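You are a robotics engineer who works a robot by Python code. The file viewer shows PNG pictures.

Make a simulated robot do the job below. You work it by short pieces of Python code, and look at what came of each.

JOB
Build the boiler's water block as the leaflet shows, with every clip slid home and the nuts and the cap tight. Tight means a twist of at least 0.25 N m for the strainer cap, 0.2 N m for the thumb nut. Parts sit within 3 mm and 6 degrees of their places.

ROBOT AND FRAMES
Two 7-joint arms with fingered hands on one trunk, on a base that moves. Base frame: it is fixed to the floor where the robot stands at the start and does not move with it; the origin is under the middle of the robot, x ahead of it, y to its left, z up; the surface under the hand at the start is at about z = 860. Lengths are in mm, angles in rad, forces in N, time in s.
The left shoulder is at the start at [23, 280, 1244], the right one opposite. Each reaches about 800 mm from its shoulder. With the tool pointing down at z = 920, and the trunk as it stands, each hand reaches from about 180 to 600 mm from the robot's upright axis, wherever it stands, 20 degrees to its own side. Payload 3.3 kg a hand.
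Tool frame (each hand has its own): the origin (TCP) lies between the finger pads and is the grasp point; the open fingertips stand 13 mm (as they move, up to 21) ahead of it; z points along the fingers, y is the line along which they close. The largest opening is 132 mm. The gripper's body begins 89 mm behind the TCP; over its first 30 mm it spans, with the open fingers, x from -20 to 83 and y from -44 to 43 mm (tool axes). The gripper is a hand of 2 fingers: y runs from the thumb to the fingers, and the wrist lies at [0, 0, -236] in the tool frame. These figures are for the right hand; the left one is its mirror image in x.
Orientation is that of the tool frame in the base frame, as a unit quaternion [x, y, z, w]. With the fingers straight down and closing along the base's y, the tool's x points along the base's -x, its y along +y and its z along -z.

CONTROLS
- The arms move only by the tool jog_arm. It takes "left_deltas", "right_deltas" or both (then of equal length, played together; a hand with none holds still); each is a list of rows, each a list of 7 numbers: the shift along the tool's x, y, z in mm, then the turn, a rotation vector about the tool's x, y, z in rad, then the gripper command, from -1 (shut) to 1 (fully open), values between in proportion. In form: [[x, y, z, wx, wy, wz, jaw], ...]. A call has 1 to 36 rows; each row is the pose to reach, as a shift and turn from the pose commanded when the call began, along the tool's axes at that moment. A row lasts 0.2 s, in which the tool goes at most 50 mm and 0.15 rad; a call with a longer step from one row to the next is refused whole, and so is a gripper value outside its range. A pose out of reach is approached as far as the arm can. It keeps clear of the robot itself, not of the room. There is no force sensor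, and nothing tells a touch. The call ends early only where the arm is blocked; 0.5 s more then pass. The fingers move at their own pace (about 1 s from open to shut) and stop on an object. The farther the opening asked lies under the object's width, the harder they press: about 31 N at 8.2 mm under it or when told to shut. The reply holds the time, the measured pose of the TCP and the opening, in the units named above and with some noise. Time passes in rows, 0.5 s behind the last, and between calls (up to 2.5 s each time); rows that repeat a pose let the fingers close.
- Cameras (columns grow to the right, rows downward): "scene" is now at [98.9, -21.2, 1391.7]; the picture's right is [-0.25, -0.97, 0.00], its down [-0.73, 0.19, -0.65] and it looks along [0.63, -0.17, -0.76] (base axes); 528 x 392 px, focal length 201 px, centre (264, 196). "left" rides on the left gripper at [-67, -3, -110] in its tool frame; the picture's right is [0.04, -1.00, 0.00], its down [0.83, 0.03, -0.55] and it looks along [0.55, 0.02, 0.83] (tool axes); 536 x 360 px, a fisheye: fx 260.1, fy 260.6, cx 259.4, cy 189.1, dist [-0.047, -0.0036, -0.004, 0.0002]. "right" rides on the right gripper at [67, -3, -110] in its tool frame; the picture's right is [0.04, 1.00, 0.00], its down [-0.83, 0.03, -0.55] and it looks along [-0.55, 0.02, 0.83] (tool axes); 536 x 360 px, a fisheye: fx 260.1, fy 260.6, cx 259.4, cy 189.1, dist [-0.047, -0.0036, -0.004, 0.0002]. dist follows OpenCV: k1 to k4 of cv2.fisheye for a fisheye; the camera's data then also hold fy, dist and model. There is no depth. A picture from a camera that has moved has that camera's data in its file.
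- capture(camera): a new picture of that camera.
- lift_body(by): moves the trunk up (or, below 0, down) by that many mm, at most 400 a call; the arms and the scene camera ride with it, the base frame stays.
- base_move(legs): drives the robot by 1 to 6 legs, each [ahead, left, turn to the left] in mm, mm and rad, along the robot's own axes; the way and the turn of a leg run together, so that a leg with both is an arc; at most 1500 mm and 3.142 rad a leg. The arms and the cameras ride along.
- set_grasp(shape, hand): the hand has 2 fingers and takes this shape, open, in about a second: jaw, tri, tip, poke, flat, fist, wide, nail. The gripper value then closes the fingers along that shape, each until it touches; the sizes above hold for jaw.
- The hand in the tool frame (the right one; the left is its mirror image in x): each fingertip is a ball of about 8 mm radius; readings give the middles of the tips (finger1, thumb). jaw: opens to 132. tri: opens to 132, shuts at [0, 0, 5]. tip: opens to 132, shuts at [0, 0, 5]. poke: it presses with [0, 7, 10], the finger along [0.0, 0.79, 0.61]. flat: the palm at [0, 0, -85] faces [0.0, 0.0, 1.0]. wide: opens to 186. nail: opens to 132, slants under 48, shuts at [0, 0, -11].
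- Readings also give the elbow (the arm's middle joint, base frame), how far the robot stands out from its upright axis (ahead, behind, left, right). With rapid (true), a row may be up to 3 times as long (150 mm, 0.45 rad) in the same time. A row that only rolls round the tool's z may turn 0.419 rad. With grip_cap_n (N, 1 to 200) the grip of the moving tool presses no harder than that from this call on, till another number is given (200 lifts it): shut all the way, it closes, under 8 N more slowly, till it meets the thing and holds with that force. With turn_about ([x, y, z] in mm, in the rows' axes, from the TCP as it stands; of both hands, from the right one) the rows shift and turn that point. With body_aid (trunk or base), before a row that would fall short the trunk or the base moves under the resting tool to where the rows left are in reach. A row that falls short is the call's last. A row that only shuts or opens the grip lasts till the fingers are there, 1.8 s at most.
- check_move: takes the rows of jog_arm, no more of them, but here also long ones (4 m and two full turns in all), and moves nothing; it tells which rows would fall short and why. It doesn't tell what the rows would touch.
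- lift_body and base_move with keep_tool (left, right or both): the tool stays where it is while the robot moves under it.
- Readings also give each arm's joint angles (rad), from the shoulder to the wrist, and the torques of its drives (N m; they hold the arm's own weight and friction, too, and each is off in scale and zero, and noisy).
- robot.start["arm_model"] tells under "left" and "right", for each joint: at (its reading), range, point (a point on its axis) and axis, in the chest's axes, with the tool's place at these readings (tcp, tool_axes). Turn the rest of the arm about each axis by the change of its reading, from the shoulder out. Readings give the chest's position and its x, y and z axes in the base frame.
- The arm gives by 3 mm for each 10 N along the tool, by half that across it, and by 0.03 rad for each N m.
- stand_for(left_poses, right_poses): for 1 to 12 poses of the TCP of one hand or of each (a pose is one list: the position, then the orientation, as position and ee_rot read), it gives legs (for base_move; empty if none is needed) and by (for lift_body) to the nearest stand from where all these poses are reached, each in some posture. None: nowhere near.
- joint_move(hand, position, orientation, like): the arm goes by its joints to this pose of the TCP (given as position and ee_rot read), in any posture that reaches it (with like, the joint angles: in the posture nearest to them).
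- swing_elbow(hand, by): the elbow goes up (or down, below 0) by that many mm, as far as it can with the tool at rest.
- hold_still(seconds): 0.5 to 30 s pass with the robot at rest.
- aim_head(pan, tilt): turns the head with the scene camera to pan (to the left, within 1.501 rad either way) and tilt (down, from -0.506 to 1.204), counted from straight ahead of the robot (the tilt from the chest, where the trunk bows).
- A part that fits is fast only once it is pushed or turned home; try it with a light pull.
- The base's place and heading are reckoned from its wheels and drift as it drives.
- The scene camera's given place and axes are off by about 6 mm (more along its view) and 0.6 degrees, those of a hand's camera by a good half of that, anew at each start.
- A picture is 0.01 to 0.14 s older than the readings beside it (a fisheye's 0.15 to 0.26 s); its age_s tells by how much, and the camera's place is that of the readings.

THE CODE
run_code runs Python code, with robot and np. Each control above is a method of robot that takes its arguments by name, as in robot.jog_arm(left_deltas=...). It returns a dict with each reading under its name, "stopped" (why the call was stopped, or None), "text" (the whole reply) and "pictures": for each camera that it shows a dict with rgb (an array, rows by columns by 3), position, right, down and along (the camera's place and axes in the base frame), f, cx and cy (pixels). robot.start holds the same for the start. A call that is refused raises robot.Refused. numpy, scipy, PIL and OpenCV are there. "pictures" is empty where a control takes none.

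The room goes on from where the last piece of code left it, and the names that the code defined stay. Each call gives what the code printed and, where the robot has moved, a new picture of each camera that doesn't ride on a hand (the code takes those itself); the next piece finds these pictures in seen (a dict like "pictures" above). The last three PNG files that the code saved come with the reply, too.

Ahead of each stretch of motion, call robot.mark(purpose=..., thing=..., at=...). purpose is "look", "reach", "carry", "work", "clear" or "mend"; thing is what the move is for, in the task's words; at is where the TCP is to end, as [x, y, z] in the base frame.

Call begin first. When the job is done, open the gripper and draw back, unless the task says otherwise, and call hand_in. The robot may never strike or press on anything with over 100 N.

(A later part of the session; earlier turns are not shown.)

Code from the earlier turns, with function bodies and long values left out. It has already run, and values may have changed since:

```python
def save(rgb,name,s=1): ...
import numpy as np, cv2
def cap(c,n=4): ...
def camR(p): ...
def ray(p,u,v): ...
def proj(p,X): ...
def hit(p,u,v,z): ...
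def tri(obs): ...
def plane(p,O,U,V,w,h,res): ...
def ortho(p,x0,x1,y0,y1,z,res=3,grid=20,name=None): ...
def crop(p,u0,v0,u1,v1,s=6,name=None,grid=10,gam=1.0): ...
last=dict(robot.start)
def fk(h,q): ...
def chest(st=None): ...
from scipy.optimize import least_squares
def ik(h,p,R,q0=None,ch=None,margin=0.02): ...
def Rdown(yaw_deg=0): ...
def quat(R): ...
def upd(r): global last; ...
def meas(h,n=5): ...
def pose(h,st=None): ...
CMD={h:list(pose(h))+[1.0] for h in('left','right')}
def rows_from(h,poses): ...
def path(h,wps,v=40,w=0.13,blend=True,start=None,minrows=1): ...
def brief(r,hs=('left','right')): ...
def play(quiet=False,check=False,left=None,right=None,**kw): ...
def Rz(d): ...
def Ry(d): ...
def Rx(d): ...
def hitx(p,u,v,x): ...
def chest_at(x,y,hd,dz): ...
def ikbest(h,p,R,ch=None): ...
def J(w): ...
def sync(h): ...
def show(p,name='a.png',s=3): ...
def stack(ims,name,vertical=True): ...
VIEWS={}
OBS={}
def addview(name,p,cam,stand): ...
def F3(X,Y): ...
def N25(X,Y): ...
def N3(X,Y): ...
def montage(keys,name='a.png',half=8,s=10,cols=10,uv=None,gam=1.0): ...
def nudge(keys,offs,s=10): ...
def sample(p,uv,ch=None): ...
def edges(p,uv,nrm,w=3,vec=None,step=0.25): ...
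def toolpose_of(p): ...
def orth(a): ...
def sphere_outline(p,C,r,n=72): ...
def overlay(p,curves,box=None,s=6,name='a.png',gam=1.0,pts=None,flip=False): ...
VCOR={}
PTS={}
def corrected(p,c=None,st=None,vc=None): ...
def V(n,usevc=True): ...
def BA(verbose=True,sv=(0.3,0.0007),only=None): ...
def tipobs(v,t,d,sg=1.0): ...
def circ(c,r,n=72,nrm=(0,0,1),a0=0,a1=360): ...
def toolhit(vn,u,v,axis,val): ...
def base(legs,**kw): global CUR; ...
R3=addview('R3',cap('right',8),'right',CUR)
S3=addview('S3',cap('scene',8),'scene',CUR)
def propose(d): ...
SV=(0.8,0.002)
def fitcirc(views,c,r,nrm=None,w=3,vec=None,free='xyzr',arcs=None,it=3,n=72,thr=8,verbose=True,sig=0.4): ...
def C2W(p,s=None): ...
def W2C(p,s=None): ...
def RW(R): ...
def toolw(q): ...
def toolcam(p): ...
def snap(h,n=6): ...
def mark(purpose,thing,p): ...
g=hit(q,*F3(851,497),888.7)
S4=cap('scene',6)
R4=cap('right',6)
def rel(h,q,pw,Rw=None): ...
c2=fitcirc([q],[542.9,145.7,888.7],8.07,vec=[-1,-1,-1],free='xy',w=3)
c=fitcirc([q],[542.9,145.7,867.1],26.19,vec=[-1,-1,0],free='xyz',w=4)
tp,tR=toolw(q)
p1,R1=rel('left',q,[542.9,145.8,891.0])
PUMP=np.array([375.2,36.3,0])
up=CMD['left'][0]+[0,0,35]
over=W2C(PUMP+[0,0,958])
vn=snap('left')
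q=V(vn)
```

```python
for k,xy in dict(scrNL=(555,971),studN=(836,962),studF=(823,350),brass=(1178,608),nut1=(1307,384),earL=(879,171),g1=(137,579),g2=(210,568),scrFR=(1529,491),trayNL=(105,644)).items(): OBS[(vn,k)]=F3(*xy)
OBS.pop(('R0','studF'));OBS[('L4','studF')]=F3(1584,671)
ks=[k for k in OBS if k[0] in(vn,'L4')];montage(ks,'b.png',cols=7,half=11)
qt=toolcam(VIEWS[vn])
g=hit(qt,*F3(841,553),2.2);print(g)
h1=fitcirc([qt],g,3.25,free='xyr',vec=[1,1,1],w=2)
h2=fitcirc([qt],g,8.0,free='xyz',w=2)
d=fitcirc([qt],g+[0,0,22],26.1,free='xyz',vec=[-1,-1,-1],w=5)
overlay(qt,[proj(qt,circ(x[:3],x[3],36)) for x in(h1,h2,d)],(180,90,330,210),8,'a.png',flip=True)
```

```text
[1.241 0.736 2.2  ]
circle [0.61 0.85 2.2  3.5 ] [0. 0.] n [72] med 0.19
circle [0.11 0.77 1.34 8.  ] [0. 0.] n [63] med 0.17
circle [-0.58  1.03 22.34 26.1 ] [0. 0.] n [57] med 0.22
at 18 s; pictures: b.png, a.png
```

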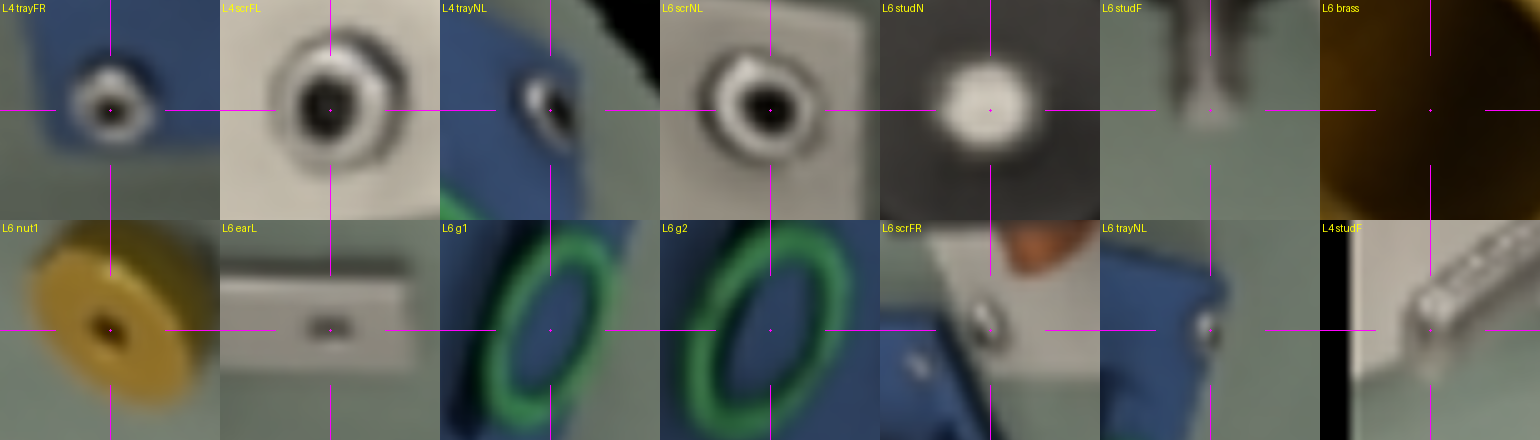

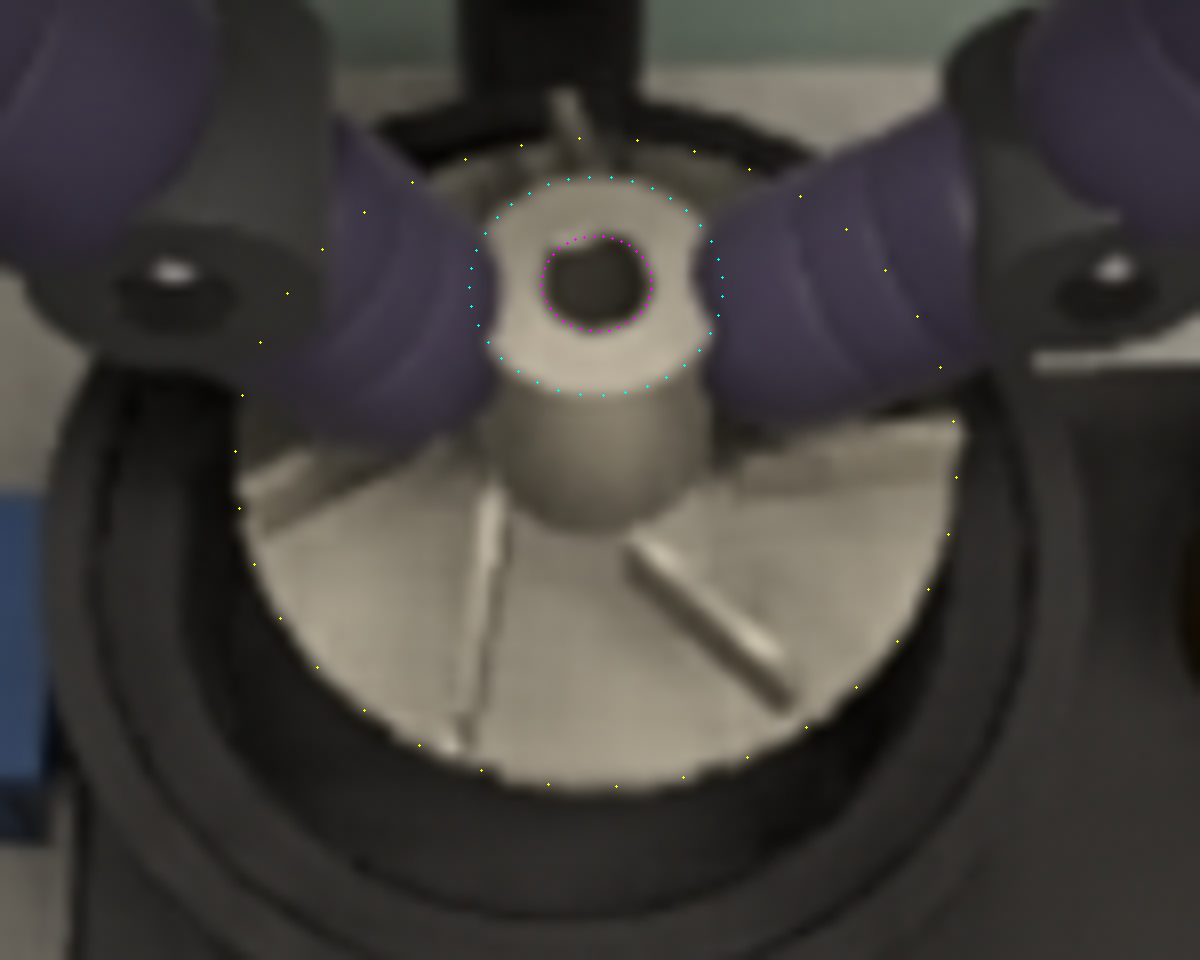

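```python
nudge(ks,[(0,-1),(-2,-3),(0,2),(-1,-2),(-3,-5),(0,3),(0,0),(-2,1),(-1,-2),(-1,-1),(-3,1),(-1,0),(-3,2),(-3,18)])
BA(sv=SV)
q=V('L6')
vs=[V('L2'),V('L0'),V('R0'),V('R3'),V('S3')]
bore=fitcirc(vs,[*PTS['shaft'][:2],914],30,w=2)
rim=fitcirc(vs,[*PTS['shaft'][:2],918],42,w=2)
rim6=fitcirc([q],rim[:3],rim[3],free='xy',w=3,arcs=[[(70,260),(-40,15)]],thr=3)
print(toolw(q))
overlay(q,[proj(q,circ(x[:3],x[3],72)) for x in(bore,rim,np.r_[rim[:3],36.6])],(170,50,350,220),7,'a.png',flip=True,gam=0.55)
```

```text
left [ 1.16  1.75 -1.21] [-1.6 -0.1  3.7] +- [0.42 0.42 0.61] [2.2 2.  1.9]
right [ 0.56 -0.32  2.05] [-0.1  4.2  3.2] +- [0.7  0.57 0.73] [2.6 2.9 2.3]
scene [ 0.14 -2.51 -0.35] [-2.6 11.9  1.8] +- [1.84 2.11 1.33] [3.6 3.2 2.5]
stand 1 [-1.565  0.269  0.001] [0.732 0.926 0.002]
brass   [359.4 -37.5 929.1] [0.7 0.8 1. ] L0:0.2 R0:0.1 S0:0.3 S3:0.3 L6:0.2
earL    [635.5 -52.2 864.3] [1.  0.9 1.3] L2:0.2 R0:0.2 L1:0.1 S0:0.0 R3:0.1 S3:0.2 L6:0.1
earR    [ 607.8 -181.6  863.8] [1.1 1.1 1.4] R0:0.3 L1:0.2 S0:0.1 L3:0.2 R3:0.2 S3:0.2
g1      [469.5 306.6 874.7] [1.  1.3 1.7] L2:0.2 L0:0.0 S0:0.1 S3:0.1 L6:0.1
g2      [465.3 254.  875.3] [0.9 1.1 1.6] L2:0.2 L0:0.2 R0:0.2 S0:0.1 S3:0.1 L6:0.3
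imp     [517.  157.4 888.4] [0.9 0.8 1.4] L2:0.1 L0:0.5 R0:0.1 L3:0.1 R3:0.2
mtop    [ 622.6 -116.5  947. ] [1.  0.9 1.1] R0:0.3 L1:0.2 S0:0.1 L3:0.3 R3:0.1 S3:0.1
nut1    [ 454.6 -187.5  872.6] [0.9 0.9 1.2] L2:0.1 L0:0.3 R0:0.1 S0:0.2 L3:0.2 R3:0.1 S3:0.1 L6:0.2
scrFL   [460.1  88.8 870.4] [0.7 0.7 1.2] L2:0.5 L0:0.5 R0:0.4 S0:0.2 L3:0.3 R3:0.1 S3:0.4 L4:0.3
scrFR   [ 373.3 -313.   869.4] [1.  1.2 1.5] L2:0.2 L0:0.3 R0:0.1 S0:0.2 R3:0.3 S3:0.2 L6:0.2
scrNL   [319.5 119.8 869.5] [0.7 0.8 1.4] L2:0.3 L0:0.4 R0:0.1 S0:0.4 R3:0.2 S3:0.5 L6:0.2
scrNR   [ 231.8 -282.4  868.6] [1.2 1.8 2.3] L0:0.1 S0:0.0 S3:0.1
shaft   [375.2  36.1 907.5] [0.6 0.7 1. ] L2:0.1 L0:0.3 R0:0.2 S0:0.4 L3:0.2 R3:0.2 S3:0.2
studF   [439.9  21.9 937.4] [0.7 0.7 1. ] L0:0.1 L3:0.5 R3:0.0 L6:1.1 L4:0.6
studN   [310.5  49.8 937.8] [0.7 0.8 1.3] L2:0.1 L0:0.2 L6:0.1
trayFR  [568.4 108.1 865.6] [0.9 0.8 1.3] L2:0.2 R0:0.2 L3:0.2 R3:0.4 L4:0.2
trayNL  [446.6 334.3 866.9] [0.9 1.2 1.5] L2:0.3 L0:0.1 S0:0.2 L3:0.2 S3:0.2 L4:0.1 L6:0.1
circle [375.1   36.2  913.05  30.99] [0. 0.] n [72, 63, 72, 71, 66] med 0.19
circle [375.14  36.15 918.24  41.98] [0. 0.] n [58, 46, 72, 57, 67] med 0.15
circle [374.95  35.69 918.24  41.98] [0. 0.] n [46] med 0.2
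(array([374.962,  34.393, 955.699]), array([[ 0.982, -0.189,  0.005],
       [-0.189, -0.982, -0.006],
       [ 0.006,  0.005, -1.   ]]))
at 18 s; pictures: a.png
```

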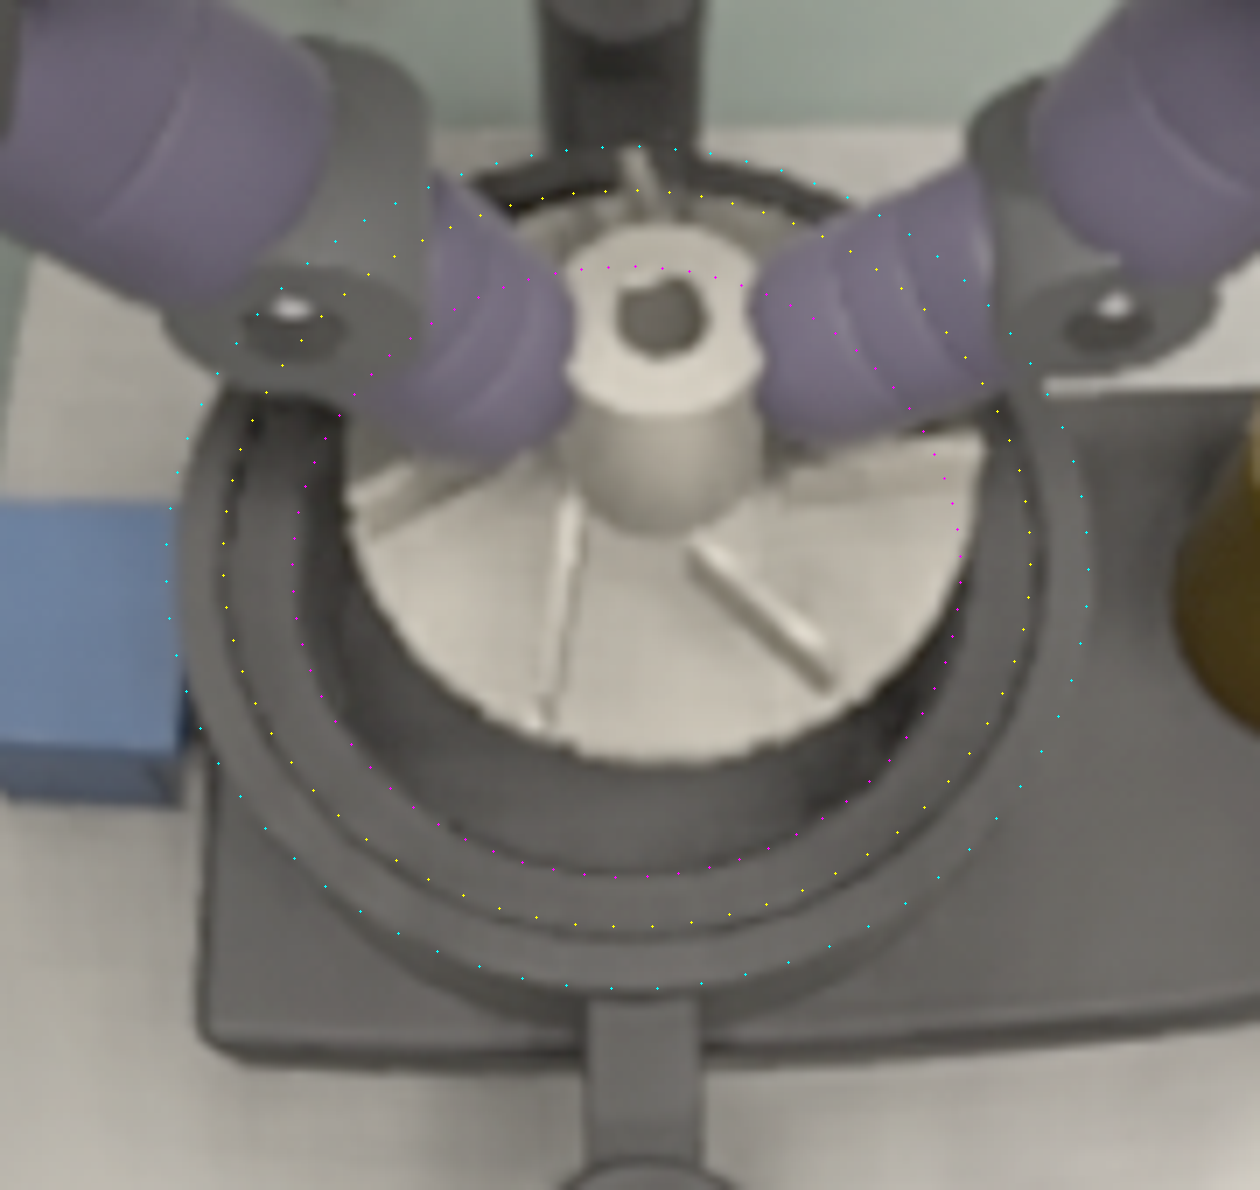

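```python
def place_target(h,q,obj_tool,pw,Rw):
    """command that puts the tool-frame point obj_tool at world point pw with tool orientation Rw"""
    return rel(h,q,np.array(pw,float)-Rw@np.array(obj_tool,float),Rw)
IMPT=np.array([0,0.9,25])
p1,R1=place_target('left',q,IMPT,[374.95,35.65,909.5],Rdown(169))
play(left=path('left',[(p1,R1)],v=12))
vn=snap('left');q=V(vn)
rim7=fitcirc([q],rim[:3],rim[3],free='xyz',w=5,arcs=[[(100,250),(-45,20)]],thr=3)
b7=fitcirc([q],bore[:3],bore[3],free='xy',w=4,arcs=[[(120,220)]],thr=3)
d=fitcirc([q],toolw(q)[0]+toolw(q)[1]@[-.5,1,22.3],26.1,free='xy',vec=[-1,-1,-1],w=3,arcs=[[(90,250)]])
print(toolw(q)[0],toolw(q)[0]+toolw(q)[1]@IMPT)
overlay(q,[proj(q,circ(x[:3],x[3],72)) for x in(np.r_[rim7[:2],rim7[2]-5.2,31],rim7,np.r_[rim7[:3],37.2],d)],(170,60,350,230),7,'a.png',flip=True,gam=0.55)
```

```text
t=19.1 stopped=None
 left p=[376.7  36.2 934.4] err=[-0.8 -1.7 -2.4] rot_err=[-0.008 -0.007  0.005] w=11.9 q=[ 1.86 -0.24 -1.86  1.7  -1.18  0.21  1.76]
pic-reading [2.1 0.8 0.7]
L7
circle [373.84  36.58 915.61  41.98] [0. 0.] n [39] med 0.14
circle [373.26  36.84 913.05  30.99] [0. 0.] n [20] med 0.24
circle [375.68  36.22 912.48  26.1 ] [0. 0.] n [32] med 0.18
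[376.192  37.163 934.774] [376.086  36.179 909.778]
at 19 s; pictures: scene, a.png
```

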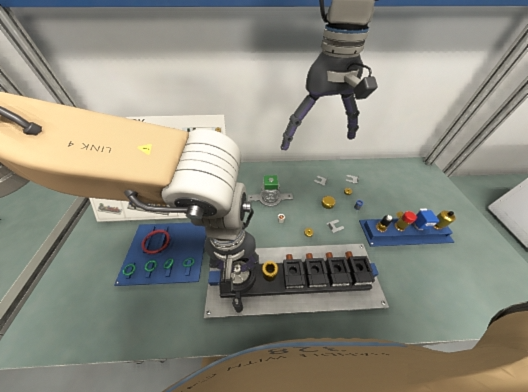

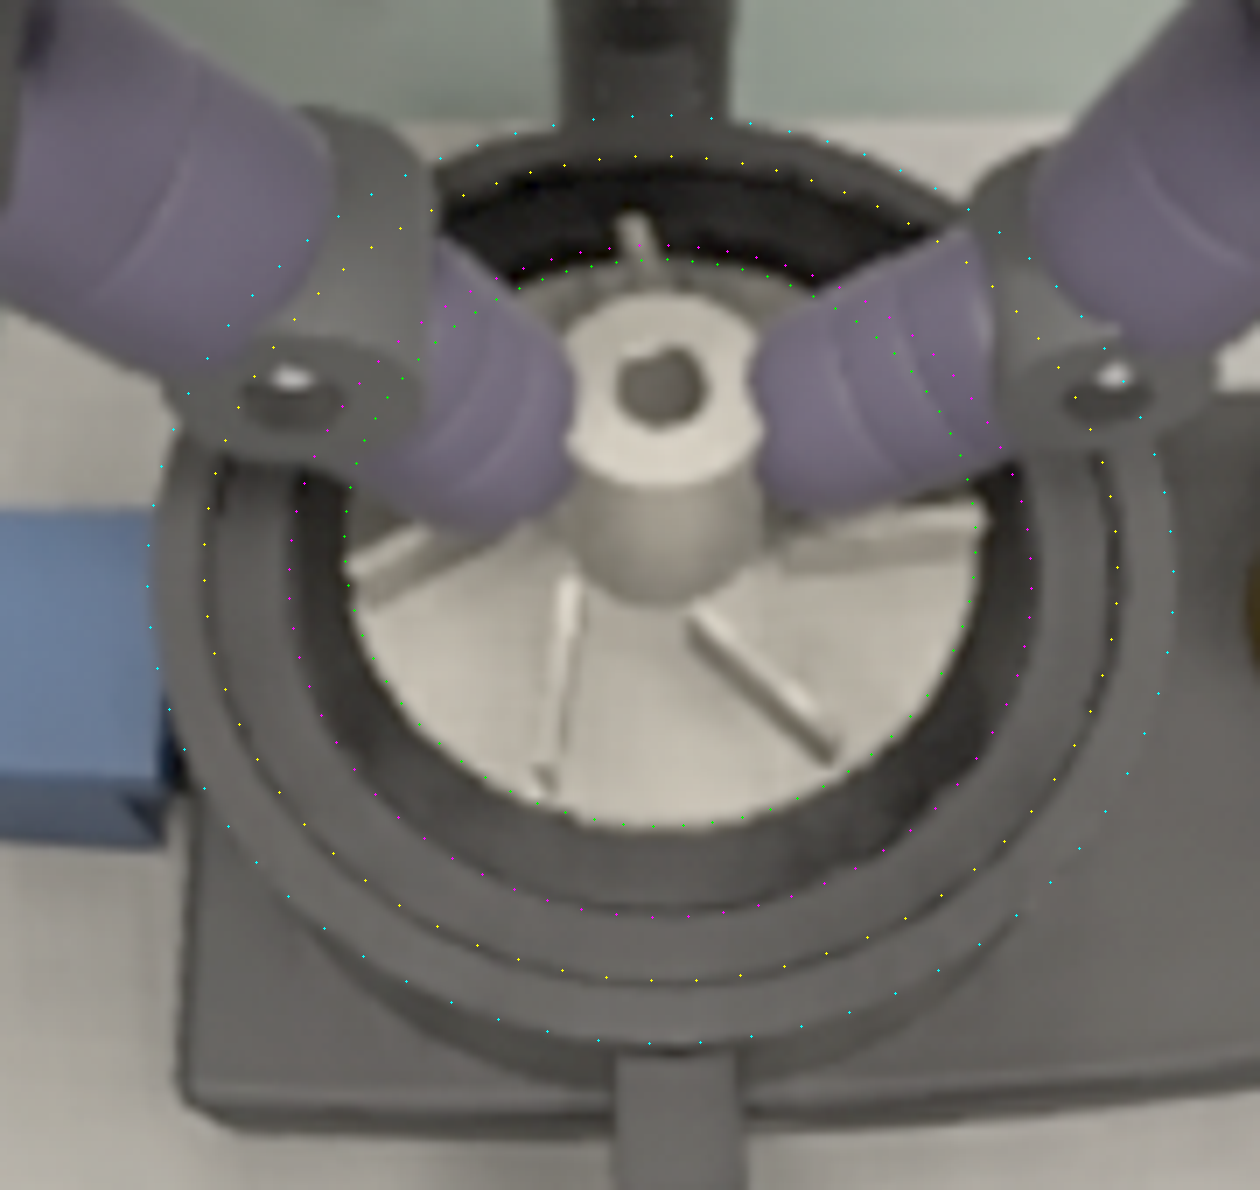

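```python
ks=propose({'L7':'scrNL studN studF nut1 earL g1 g2 scrFR trayNL'});montage(ks,cols=9,half=9)
show(q,'b.png')
```

```text
at 19 s; pictures: a.png, b.png
```

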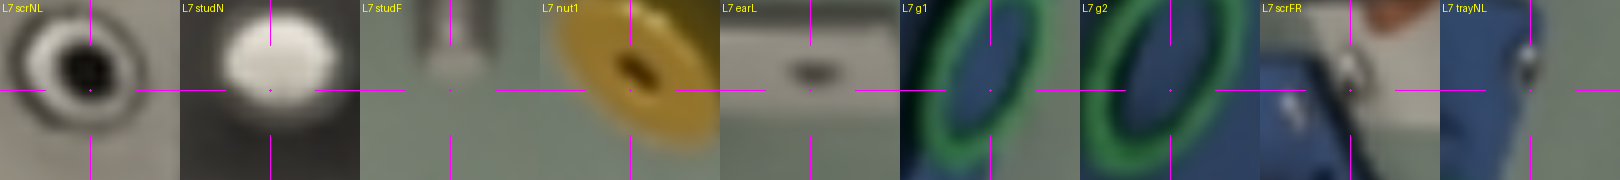

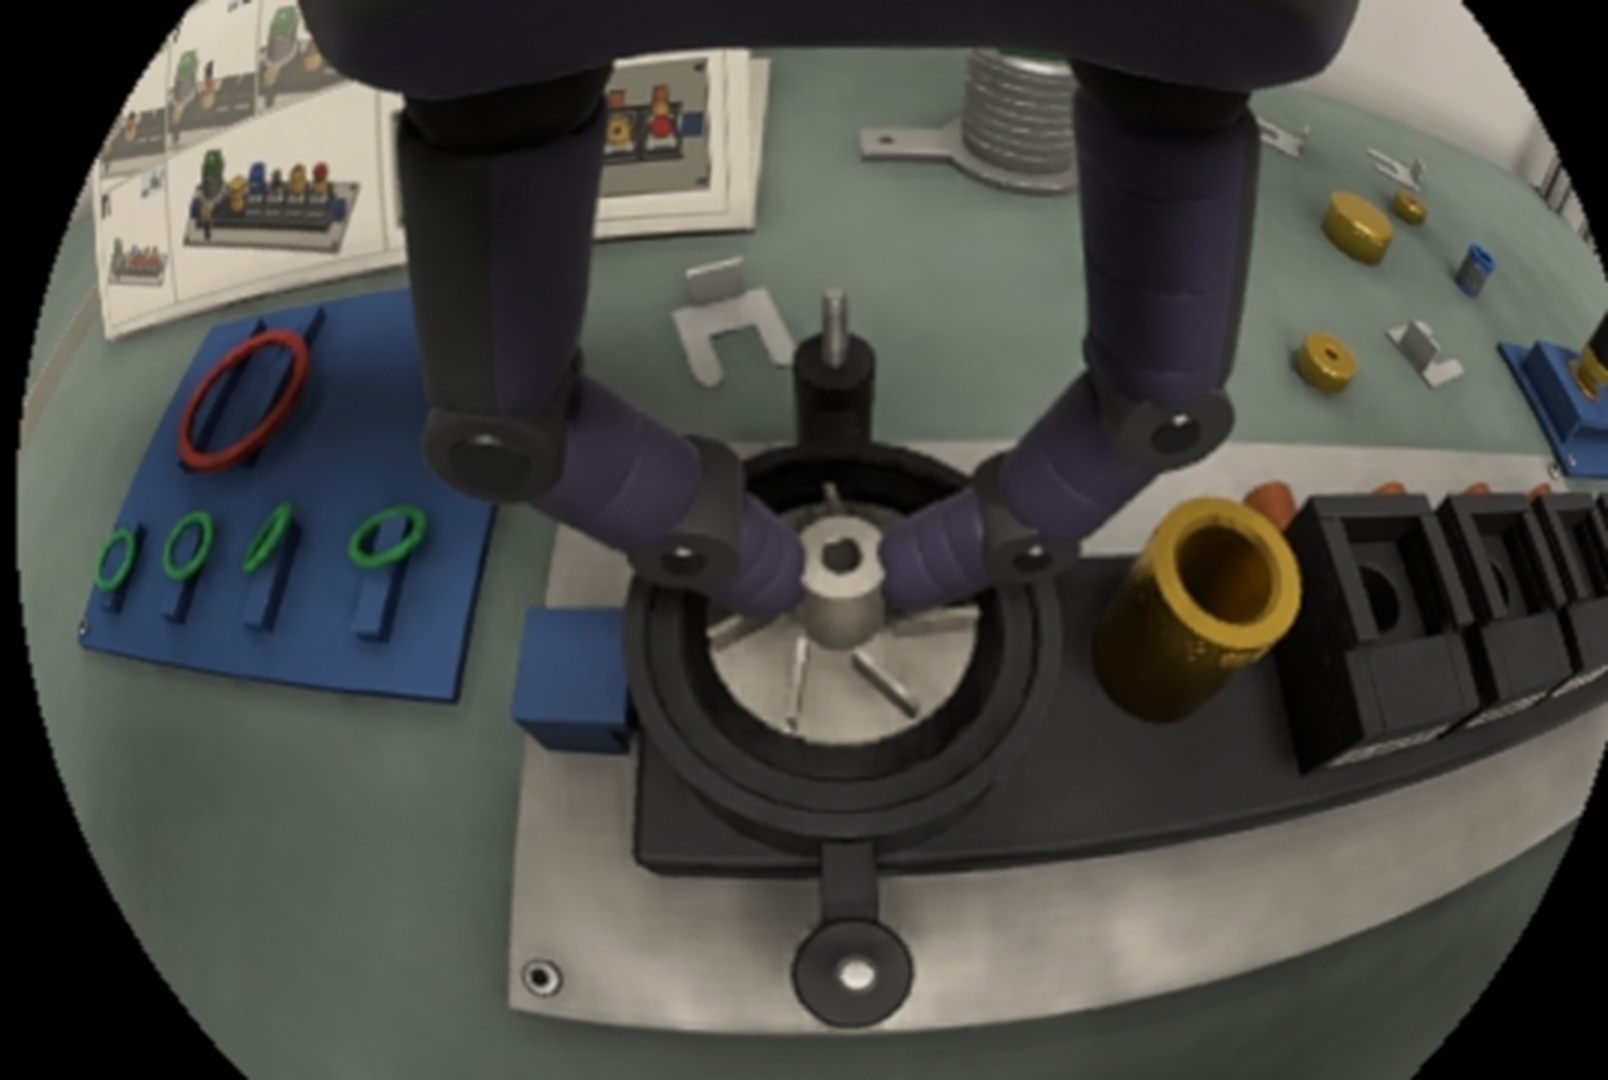

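```python
for k in ks: OBS.pop(k)
STATIC=set(PTS)-{'imp'}
def hitv(p,uv,z):
    uv=np.asarray(uv,float)
    if p.get('model')=='fisheye':
        x=(uv[...,0]-p['cx'])/p['f'];y=(uv[...,1]-p['cy'])/p['fy'];td=np.hypot(x,y);k=p['dist'];t=td.copy()
        for i in range(12): t=td/(1+k[0]*t**2+k[1]*t**4+k[2]*t**6+k[3]*t**8)
        s=np.sin(t)/np.maximum(td,1e-9);d=np.stack([x*s,y*s,np.cos(t)],-1)
    else: d=np.stack([(uv[...,0]-p['cx'])/p['f'],(uv[...,1]-p['cy'])/p['f'],np.ones(uv.shape[:-1])],-1)
    d=d@camR(p).T
    return p['position']+d*((z-p['position'][2])/d[...,2])[...,None]
PSZ={'brass':19,'g1':15,'g2':15,'nut1':13,'mtop':9}
def match(vn,pn,search=6,nref=2):
    q=V(vn);X=PTS[pn];uv=proj(q,X);H,W=q['rgb'].shape[:2]
    if not(5<uv[0]<W-5 and 5<uv[1]<H-5): return None
    if q.get('model')=='fisheye' and np.hypot(uv[0]-q['cx'],uv[1]-q['cy'])>255: return None
    d=X-q['position'];D=np.linalg.norm(d);d/=D
    cand=[]
    for k in OBS:
        if k[1]==pn and k[0]!=vn:
            r=V(k[0]);e=X-r['position'];E=np.linalg.norm(e)
            cand.append((np.arccos(np.clip(e@d/E,-1,1))+0.3*max(0,np.log((E/r['f'])/(D/q['f'])))+0.05*abs(np.log(E/D)),k[0],r))
    cand.sort(key=lambda c:c[0]);best=None
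    hs=int(np.clip(PSZ.get(pn,6)/D*q['f'],4,36));S=3
    g=np.arange(-hs*S,hs*S+1)/S;G=np.stack(np.meshgrid(uv[0]+g,uv[1]+g),-1)
    g2=np.arange(-(hs+search)*S,(hs+search)*S+1)/S;img=sample(q,np.stack(np.meshgrid(uv[0]+g2,uv[1]+g2),-1))
    for _,rn,r in cand[:nref]:
        off=np.array(OBS[(rn,pn)])-proj(r,X)
        t=sample(r,proj(r,hitv(q,G,X[2]))+off)
        m=cv2.matchTemplate(img,t,cv2.TM_CCOEFF_NORMED);j,i=np.unravel_index(np.argmax(m),m.shape)
        if 0<i<m.shape[1]-1 and 0<j<m.shape[0]-1:
            sp=lambda a,b,c:0.5*(a-c)/(a-2*b+c-1e-9)
            o=np.array([i+sp(*m[j,i-1:i+2]),j+sp(*m[j-1:j+2,i])])/S-search
            if best is None or m[j,i]>best[0]+0.05: best=(float(m[j,i]),uv+o,o,rn)
    return best
def locate(vn,names=None,thr=0.8,search=6,verbose=True,sv=(1.2,0.004),store=True):
    ob={}
    for pn in sorted(names or STATIC):
        if (vn,pn) in OBS: ob[pn]=np.array(OBS[(vn,pn)]);continue
        b=match(vn,pn,search)
        if b and b[0]>thr: ob[pn]=b[1]
    p=VIEWS[vn]
    if len(ob)<2: print('too few',ob);return V(vn)
    def solve(ob):
        X=np.array([PTS[n] for n in ob]);U=np.array(list(ob.values()))
        f=lambda x:np.r_[((proj(corrected(p,vc=x),X)-U)/0.35).ravel(),x/([sv[0]]*3+[sv[1]]*3)]
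        s=least_squares(f,np.zeros(6),loss='soft_l1',x_scale=[1,1,1,.003,.003,.003]);return s.x,np.linalg.norm(proj(corrected(p,vc=s.x),X)-U,axis=1)
    x,e=solve(ob);ob={n:u for (n,u),ee in zip(ob.items(),e) if ee<1.2};x,e=solve(ob)
    VCOR[vn]=x
    if store:
        for n,u in ob.items(): OBS[(vn,n)]=tuple(u)
    if verbose: print(vn,'corr',np.round(x[:3],1),np.round(x[3:]*1000,1),' '.join('%s:%.1f'%(n,ee) for n,ee in zip(ob,e)))
    return V(vn)
q=locate('L7');tp,tR=toolw(q);print(tp,tR[:,2],tp+tR@IMPT)
rim7=fitcirc([q],rim[:3],rim[3],free='xy',w=3,arcs=[[(100,250),(-45,20)]],thr=3)
overlay(q,[proj(q,circ(np.r_[rim[:2],z],r,72)) for z,r in((913,31),(918.2,42),(918.2,37.3))],(170,60,350,230),7,'a.png',flip=True,gam=0.55)
```

```text
L7 corr [ 1.1 -0.8  2. ] [ 0.8 -1.  -1.6] brass:0.4 earL:0.3 g1:0.2 g2:0.3 nut1:0.4 scrFR:0.5 scrNL:0.2 studF:1.0 studN:0.1 trayNL:0.5
[377.371  36.333 936.777] [ 0.003 -0.003 -1.   ] [377.287  35.37  911.78 ]
circle [374.92  35.83 918.24  41.98] [0. 0.] n [41] med 0.2
at 19 s; pictures: a.png
```

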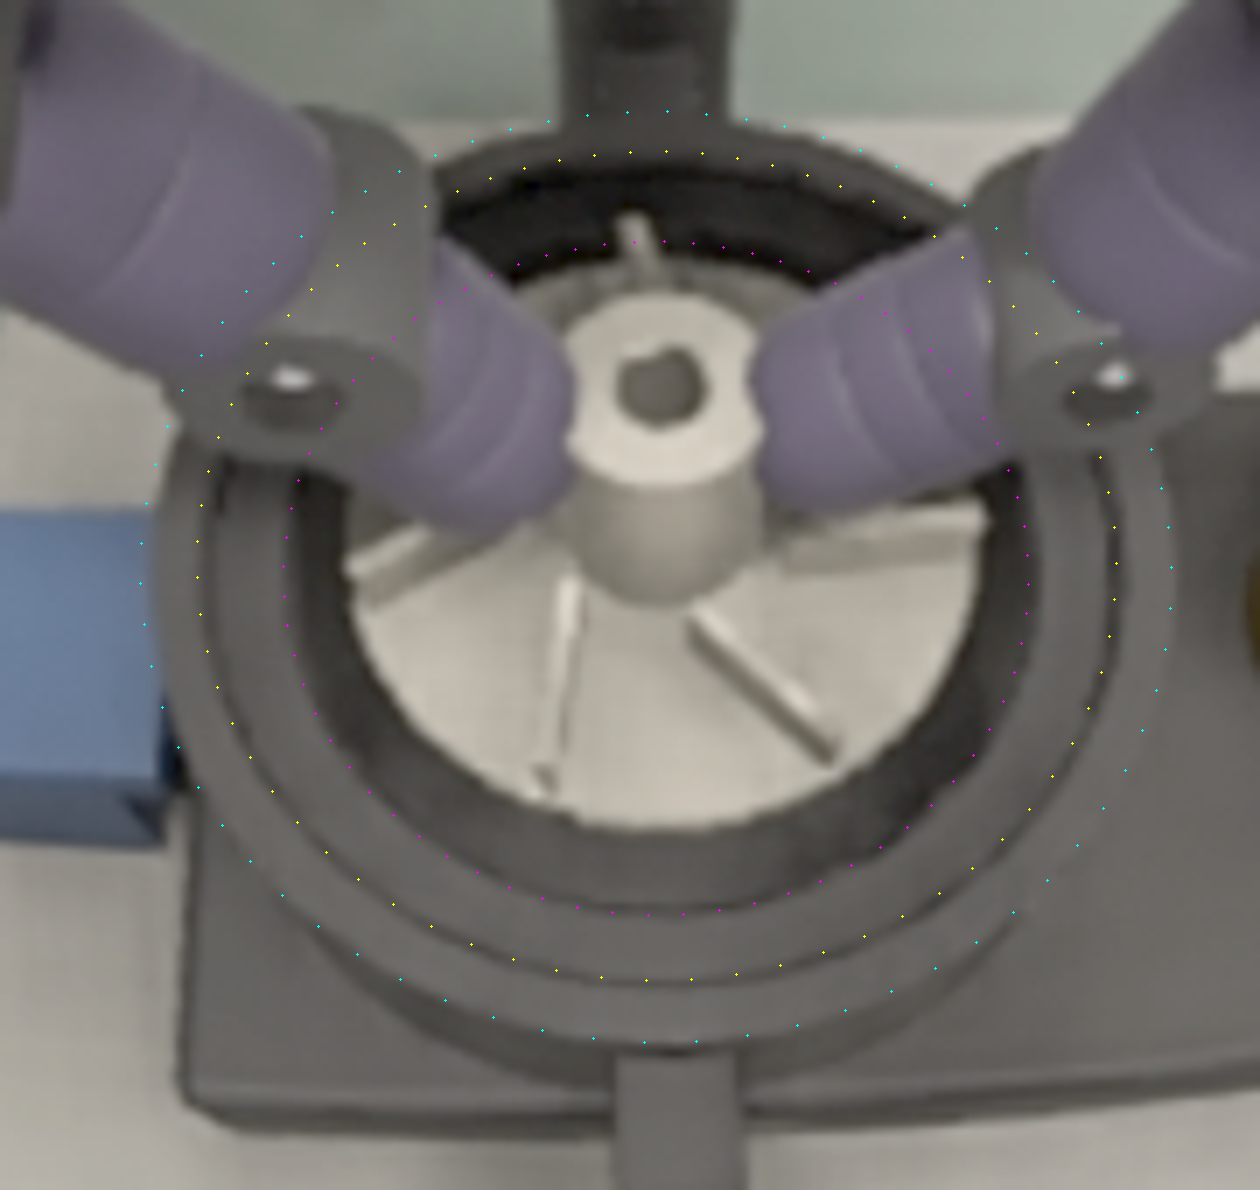

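```python
p=robot.capture(camera='left');print(p['text'],p['pictures']['left']['position'],p['pictures']['left']['age_s'])
vn=snap('left');q=locate(vn,store=False);tp,tR=toolw(q);print(tp,tR[:,2],tp+tR@IMPT)
print(np.abs(VIEWS[vn]['rgb'].astype(int)-VIEWS['L7']['rgb']).mean())
print(C2W(last['left_position']),C2W(CMD['left'][0]))
```

```text
taken [ 313.4   53.  1045. ] 0.196
pic-reading [2.1 0.8 0.7]
L8
L8 corr [ 1.1 -0.8  1.9] [ 0.7 -1.  -1.6] brass:0.4 earL:0.3 g1:0.2 g2:0.3 nut1:0.5 scrFR:0.5 scrNL:0.2 studF:0.9 studN:0.2 trayNL:0.5
[377.336  36.329 936.771] [ 0.003 -0.003 -1.   ] [377.252  35.362 911.774]
0.41923369264787175
[375.149  36.748 934.4  ] [375.981  38.475 936.801]
at 19 s; pictures: none, as the robot has not moved
```

```python
def settle(t=0.5):
    r=robot.hold_still(seconds=t);upd(r);return r
settle();brief(last,['left']);print(last['left_fingertips'])
vn=snap('left');q=locate(vn);tp,tR=toolw(q);print(tp,tR[:,2],tp+tR@IMPT)
rim7=fitcirc([q],rim[:3],rim[3],free='xy',w=3,arcs=[[(100,250),(-45,20)]],thr=3)
overlay(q,[proj(q,circ(np.r_[rim[:2],z],r,72)) for z,r in((913,31),(918.2,42),(918.2,37.3))],(170,60,350,230),7,'a.png',flip=True,gam=0.55)
```

```text
t=19.6 stopped=None
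 left p=[376.6  36.2 934.5] err=[-0.9 -1.7 -2.3] rot_err=[-0.008 -0.007  0.005] w=11.9 q=[ 1.86 -0.24 -1.86  1.7  -1.18  0.21  1.76]
[[0.0, 13.7, 3.8], [0.0, -13.4, 4.0]]
pic-reading [2.1 0.8 0.8]
L9
L9 corr [ 0.5 -0.6  0.3] [ 0.7 -0.7 -0.9] brass:0.4 earL:0.3 g1:0.2 g2:0.3 nut1:0.3 scrFR:0.5 scrNL:0.3 studN:0.2 trayNL:0.1
[376.7    36.533 935.196] [ 0.003 -0.003 -1.   ] [376.612  35.564 910.199]
circle [375.08  35.8  918.24  41.98] [0. 0.] n [39] med 0.29
at 20 s; pictures: scene, a.png
```

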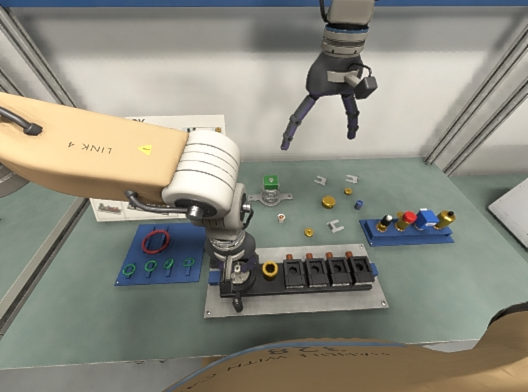

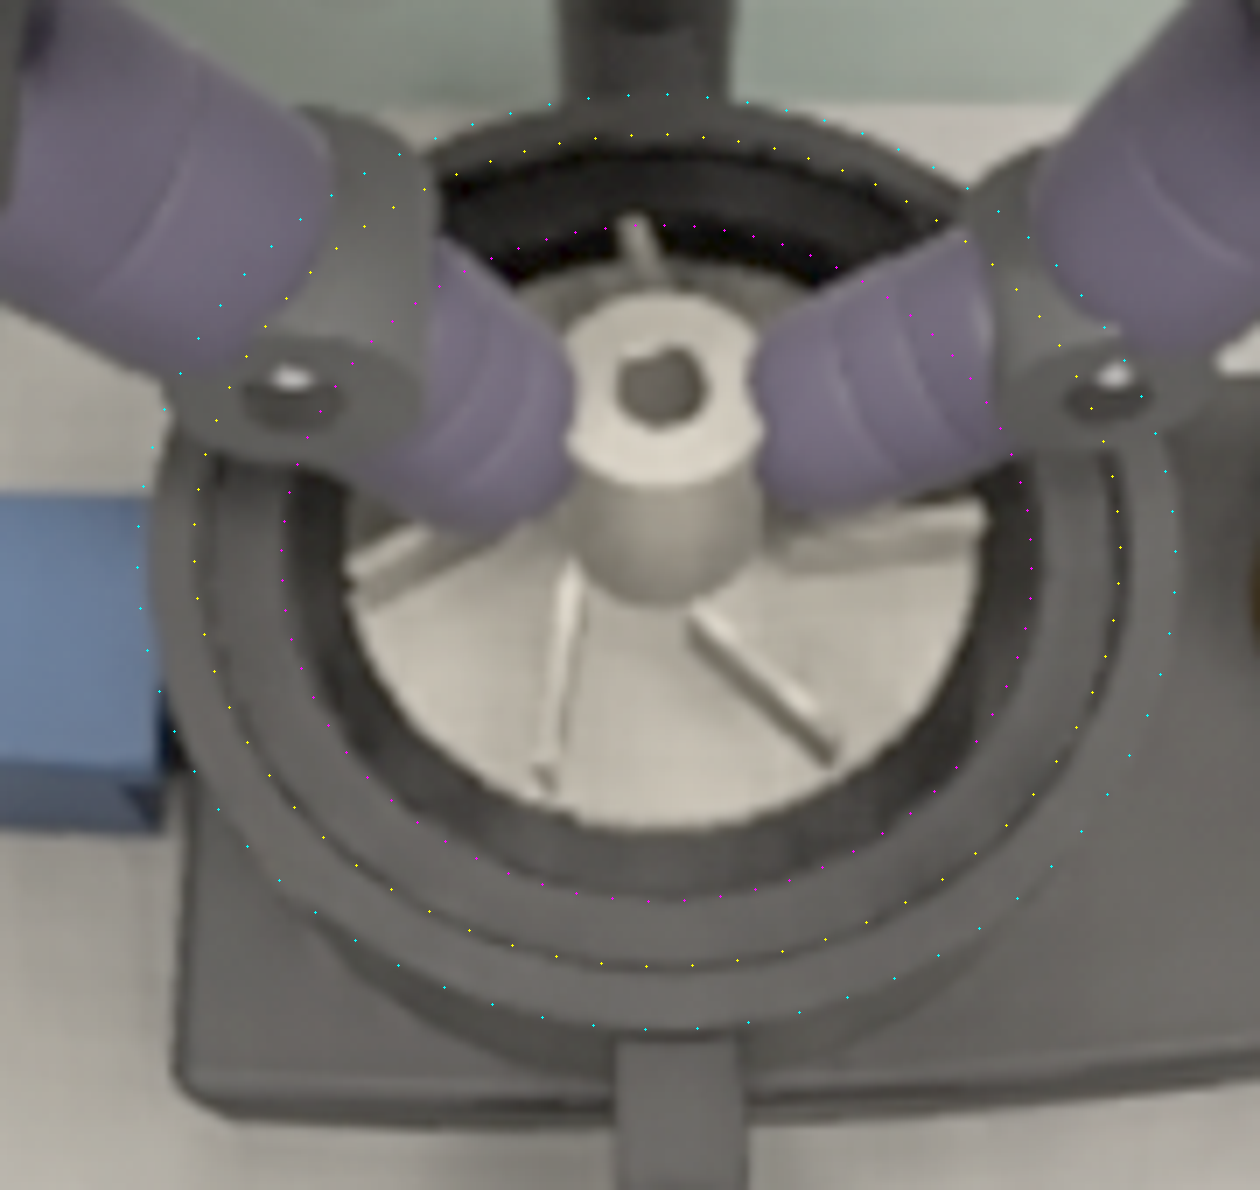

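```python
for k in [k for k in OBS if k[0] in('L7','L8')]: OBS.pop(k)
def go(h,wps,v=40,w=0.13,hold=2,quiet=False,**kw):
    s=path(h,wps,v=v,w=w);s=s+[s[-1]]*hold
    return play(quiet=quiet,**{h:s},**kw)
p0=CMD['left'][0]
go('left',[(p0+[-1.5,-0.1,-0.8],),(p0+[-1.5,-0.1,-14.5],)],v=4)
vn=snap('left');q=locate(vn);tp,tR=toolw(q);print(tp,tR[:,2],tp+tR@IMPT)
qt=toolcam(VIEWS[vn]);h2=fitcirc([qt],[0.1,0.8,1.3],8.0,free='xyz',w=2);d=fitcirc([qt],[-.5,1,22.3],26.1,free='xyz',vec=[-1,-1,-1],w=3)
overlay(q,[proj(q,circ(np.r_[rim[:2],z],r,72)) for z,r in((913,31),(918.2,42),(918.2,37.3))],(170,60,350,230),7,'a.png',flip=True,gam=0.55)
```

```text
t=21.3 stopped=None
 left p=[375.5  36.  920.4] err=[-0.5 -1.8 -1.9] rot_err=[-0.008 -0.007  0.005] w=11.9 q=[ 1.83 -0.25 -1.88  1.69 -1.17  0.18  1.76]
pic-reading [-0.  -0.4  0.6]
L10
L10 corr [ 0.5  0.6 -0.3] [ 1.5 -3.2 -0.7] earL:0.2 g1:0.1 g2:0.4 nut1:1.0 scrFR:1.1 scrNL:0.3 studF:0.8 studN:0.2
[374.745  37.07  920.554] [ 0.006 -0.002 -1.   ] [374.717  36.131 895.556]
circle [-0.34  0.68  0.43  8.  ] [0. 0.] n [64] med 0.19
circle [-0.06  1.09 23.03 26.1 ] [0. 0.] n [54] med 0.27
at 21 s; pictures: scene, a.png
```

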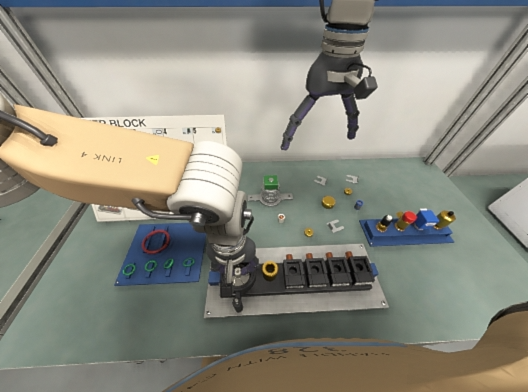

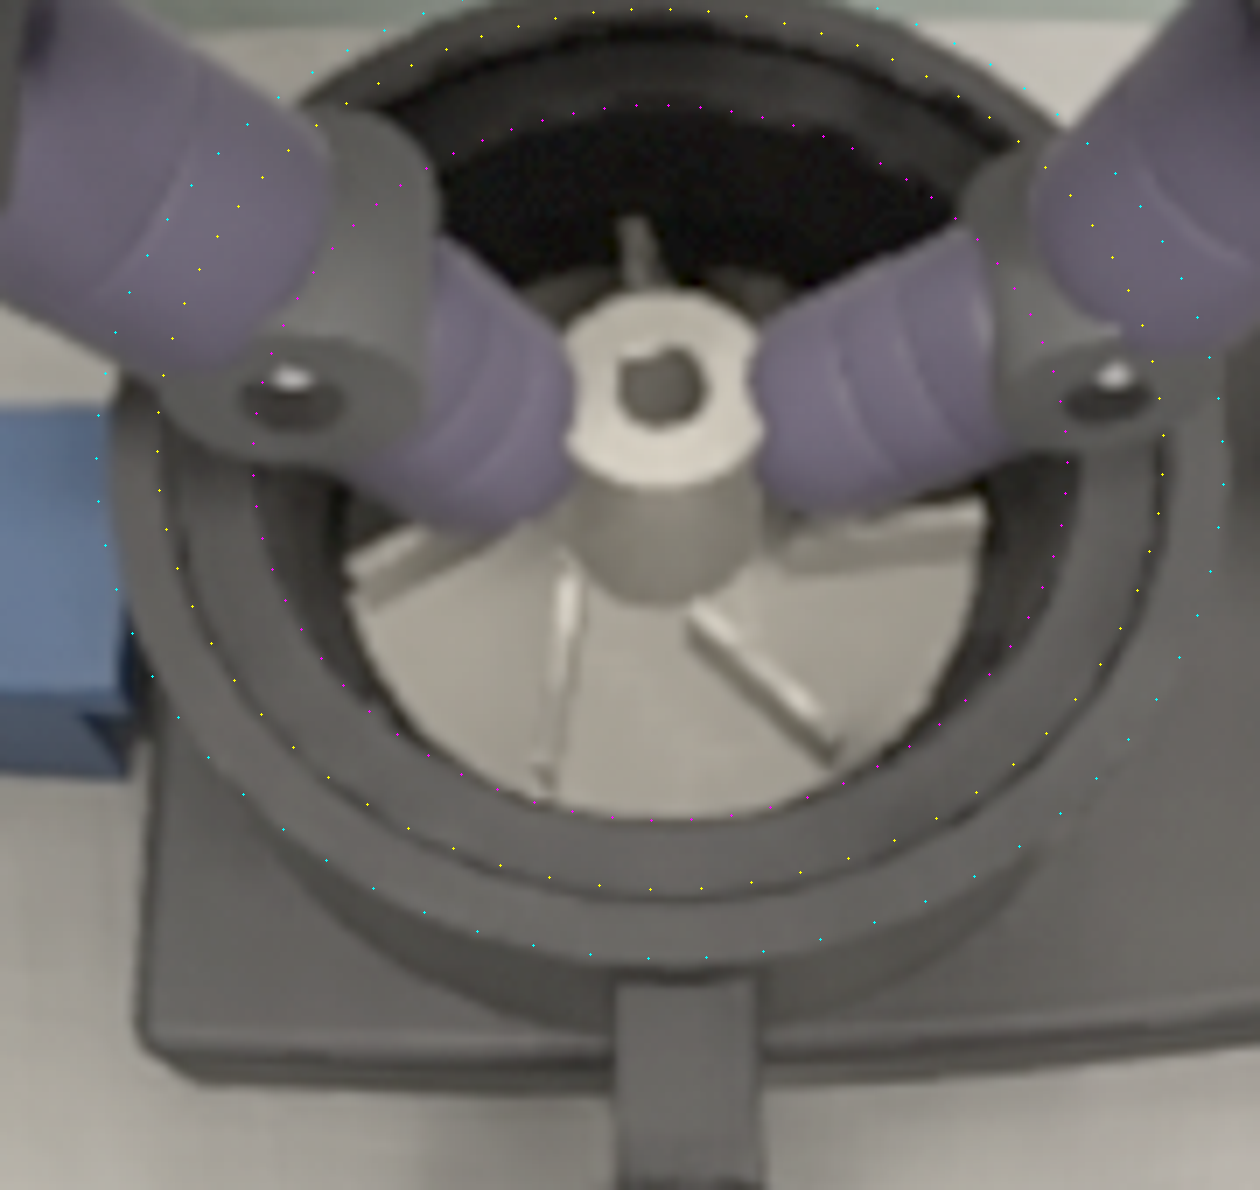

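```python
g=hit(V('L3'),*F3(562,747),877);print(g)
vs=[V('L3'),V('R3'),V('L4'),V('L9'),V('L6'),V('S3')]
ro=fitcirc(vs,g,36,vec=[-1,0.3,1],w=4);ri=fitcirc(vs,g,31,vec=[1,-0.3,-1],w=3)
q=V('L4');ims=[overlay(q,[proj(q,circ(x[:3],x[3],72)) for x in(ro,ri)],s=8,name=None,flip=True)]
q=V('L9');ims.append(overlay(q,[proj(q,circ(x[:3],x[3],36)) for x in(ro,ri)],s=12,name=None,flip=True))
stack(ims,'a.png',False)
def radial(q,c,z,r0,r1,a0,a1,n=30):
    rr=np.arange(r0,r1,0.25);return rr,np.array([sample(q,proj(q,circ([c[0],c[1],z],r,n,a0=a0,a1=a1))).mean() for r in rr])
for vn_ in('L10','L9','L2'):
    q=V(vn_)
    for a in(169,79,259,-11):
        rr,v=radial(q,rim,918.2,33,46,a-12,a+12);print(vn_,a,' '.join('%d'%x for x in v[::2]))
```

```text
[534.256 243.848 877.   ]
circle [536.73 246.84 874.21  37.22] [0. 0.] n [71, 66, 62, 66, 68, 72] med 0.37
circle [536.61 246.63 874.9   29.03] [0. 0.] n [43, 62, 28, 69, 71, 72] med 0.36
L10 169 38 44 47 46 46 46 46 45 44 38 30 39 48 49 49 49 49 50 47 34 23 24 31 34 35 35
L10 79 36 35 34 34 33 33 31 30 31 33 34 33 33 32 32 34 42 53 59 60 61 62 63 64 66 67
L10 259 41 45 47 46 42 38 36 37 38 40 41 43 44 44 45 45 45 45 44 40 36 35 35 34 33 32
L10 -11 5 3 2 2 3 5 8 13 19 24 27 28 28 27 28 28 28 27 27 27 28 28 28 28 28 28
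L9 169 48 49 49 49 49 48 48 46 38 33 42 50 52 52 52 52 52 49 37 27 29 35 36 36 36 37
L9 79 31 31 30 30 29 26 24 26 29 34 38 39 39 38 37 39 50 66 75 77 77 77 78 79 79 80
L9 259 38 37 37 38 38 38 35 28 23 22 28 37 43 44 44 44 44 45 43 38 34 33 32 32 32 32
L9 -11 6 6 5 3 2 4 7 12 15 18 21 23 24 24 24 24 25 26 27 28 28 29 29 29 29 30
L2 169 84 81 80 79 78 76 70 60 54 63 78 89 91 91 91 91 88 81 74 80 96 111 117 119 120 122
L2 79 74 77 78 77 77 76 75 71 67 65 70 77 81 82 82 83 79 71 55 38 29 27 28 28 27 26
L2 259 66 65 62 55 43 33 29 33 43 53 61 67 71 73 73 73 71 64 52 38 26 19 16 16 17 17
L2 -11 63 63 63 62 59 51 43 40 43 50 58 63 66 66 66 66 70 76 84 89 93 94 95 94 93 93
at 21 s; pictures: a.png
```

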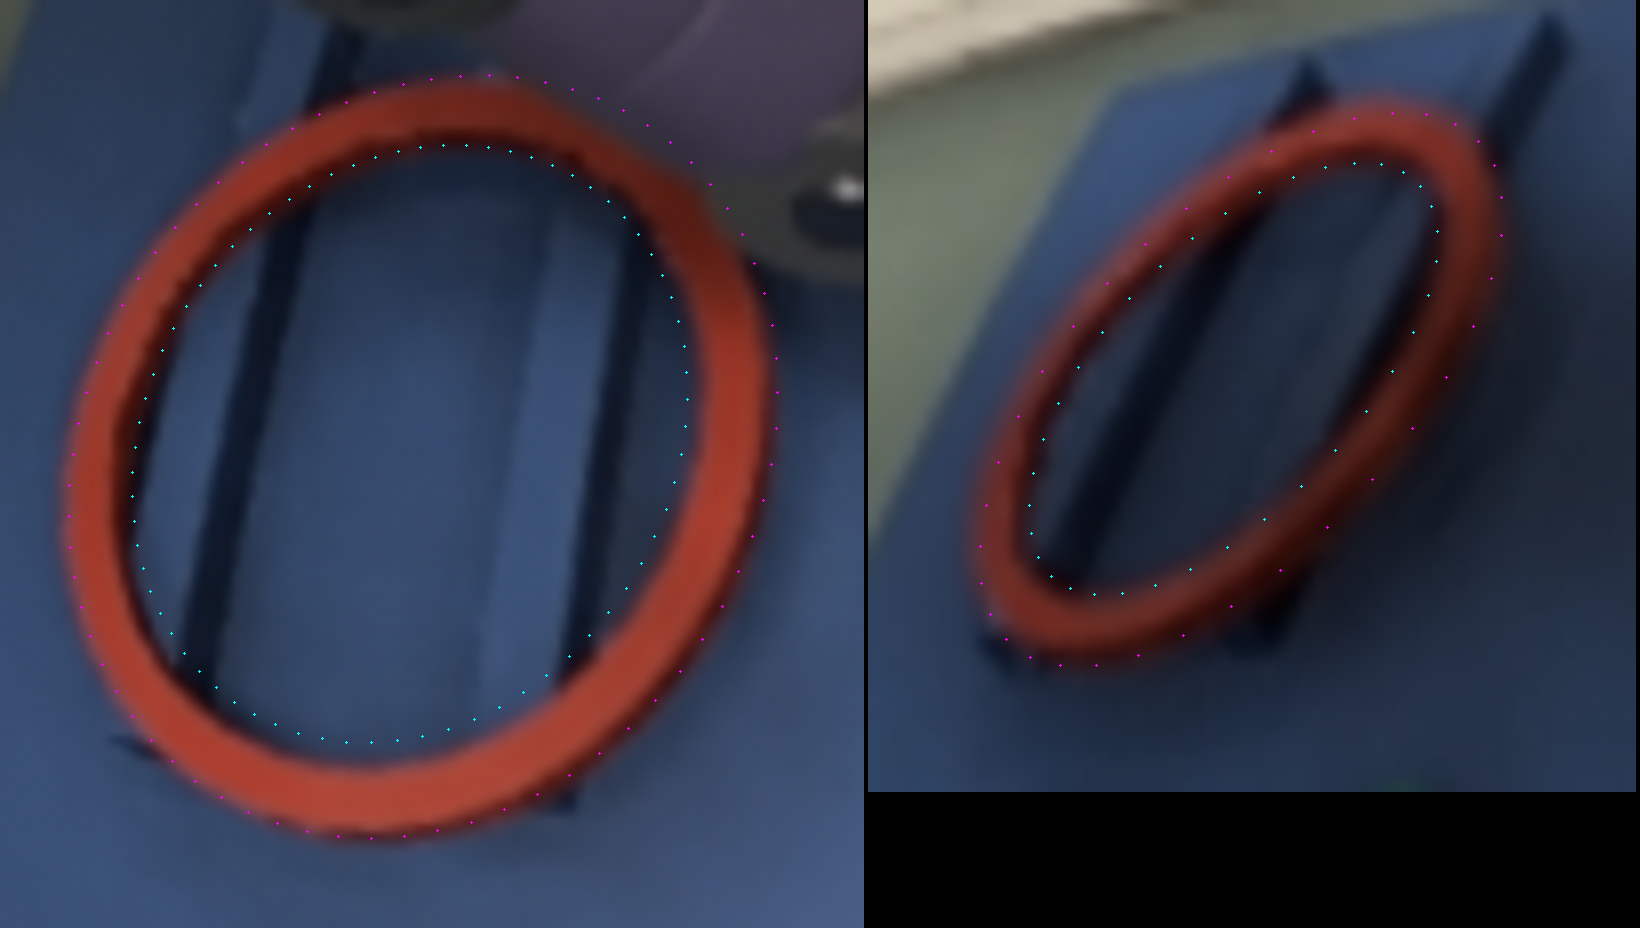

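```python
p0=CMD['left'][0];R_=CMD['left'][1]
play(left=[[p0+[0,0,-2],R_,-1],[p0+[0,0,-2],R_,J(22)]],quiet=True)
mark('clear','impeller',p0+[0,0,45])
go('left',[(p0+[0,0,45],)],v=25,hold=0)
vn=snap('left');q=V(vn);show(q,'b.png')
```

```text
t=23.7 stopped=None
 left p=[375.8  36.8 965.9] err=[-0.2 -1.  -1.4] rot_err=[0.003 0.    0.005] w=22.5 q=[ 1.92 -0.23 -1.79  1.71 -1.24  0.28  1.76]
pic-reading [-0.6 -2.4 -0.2]
L11
at 24 s; pictures: scene, b.png
```

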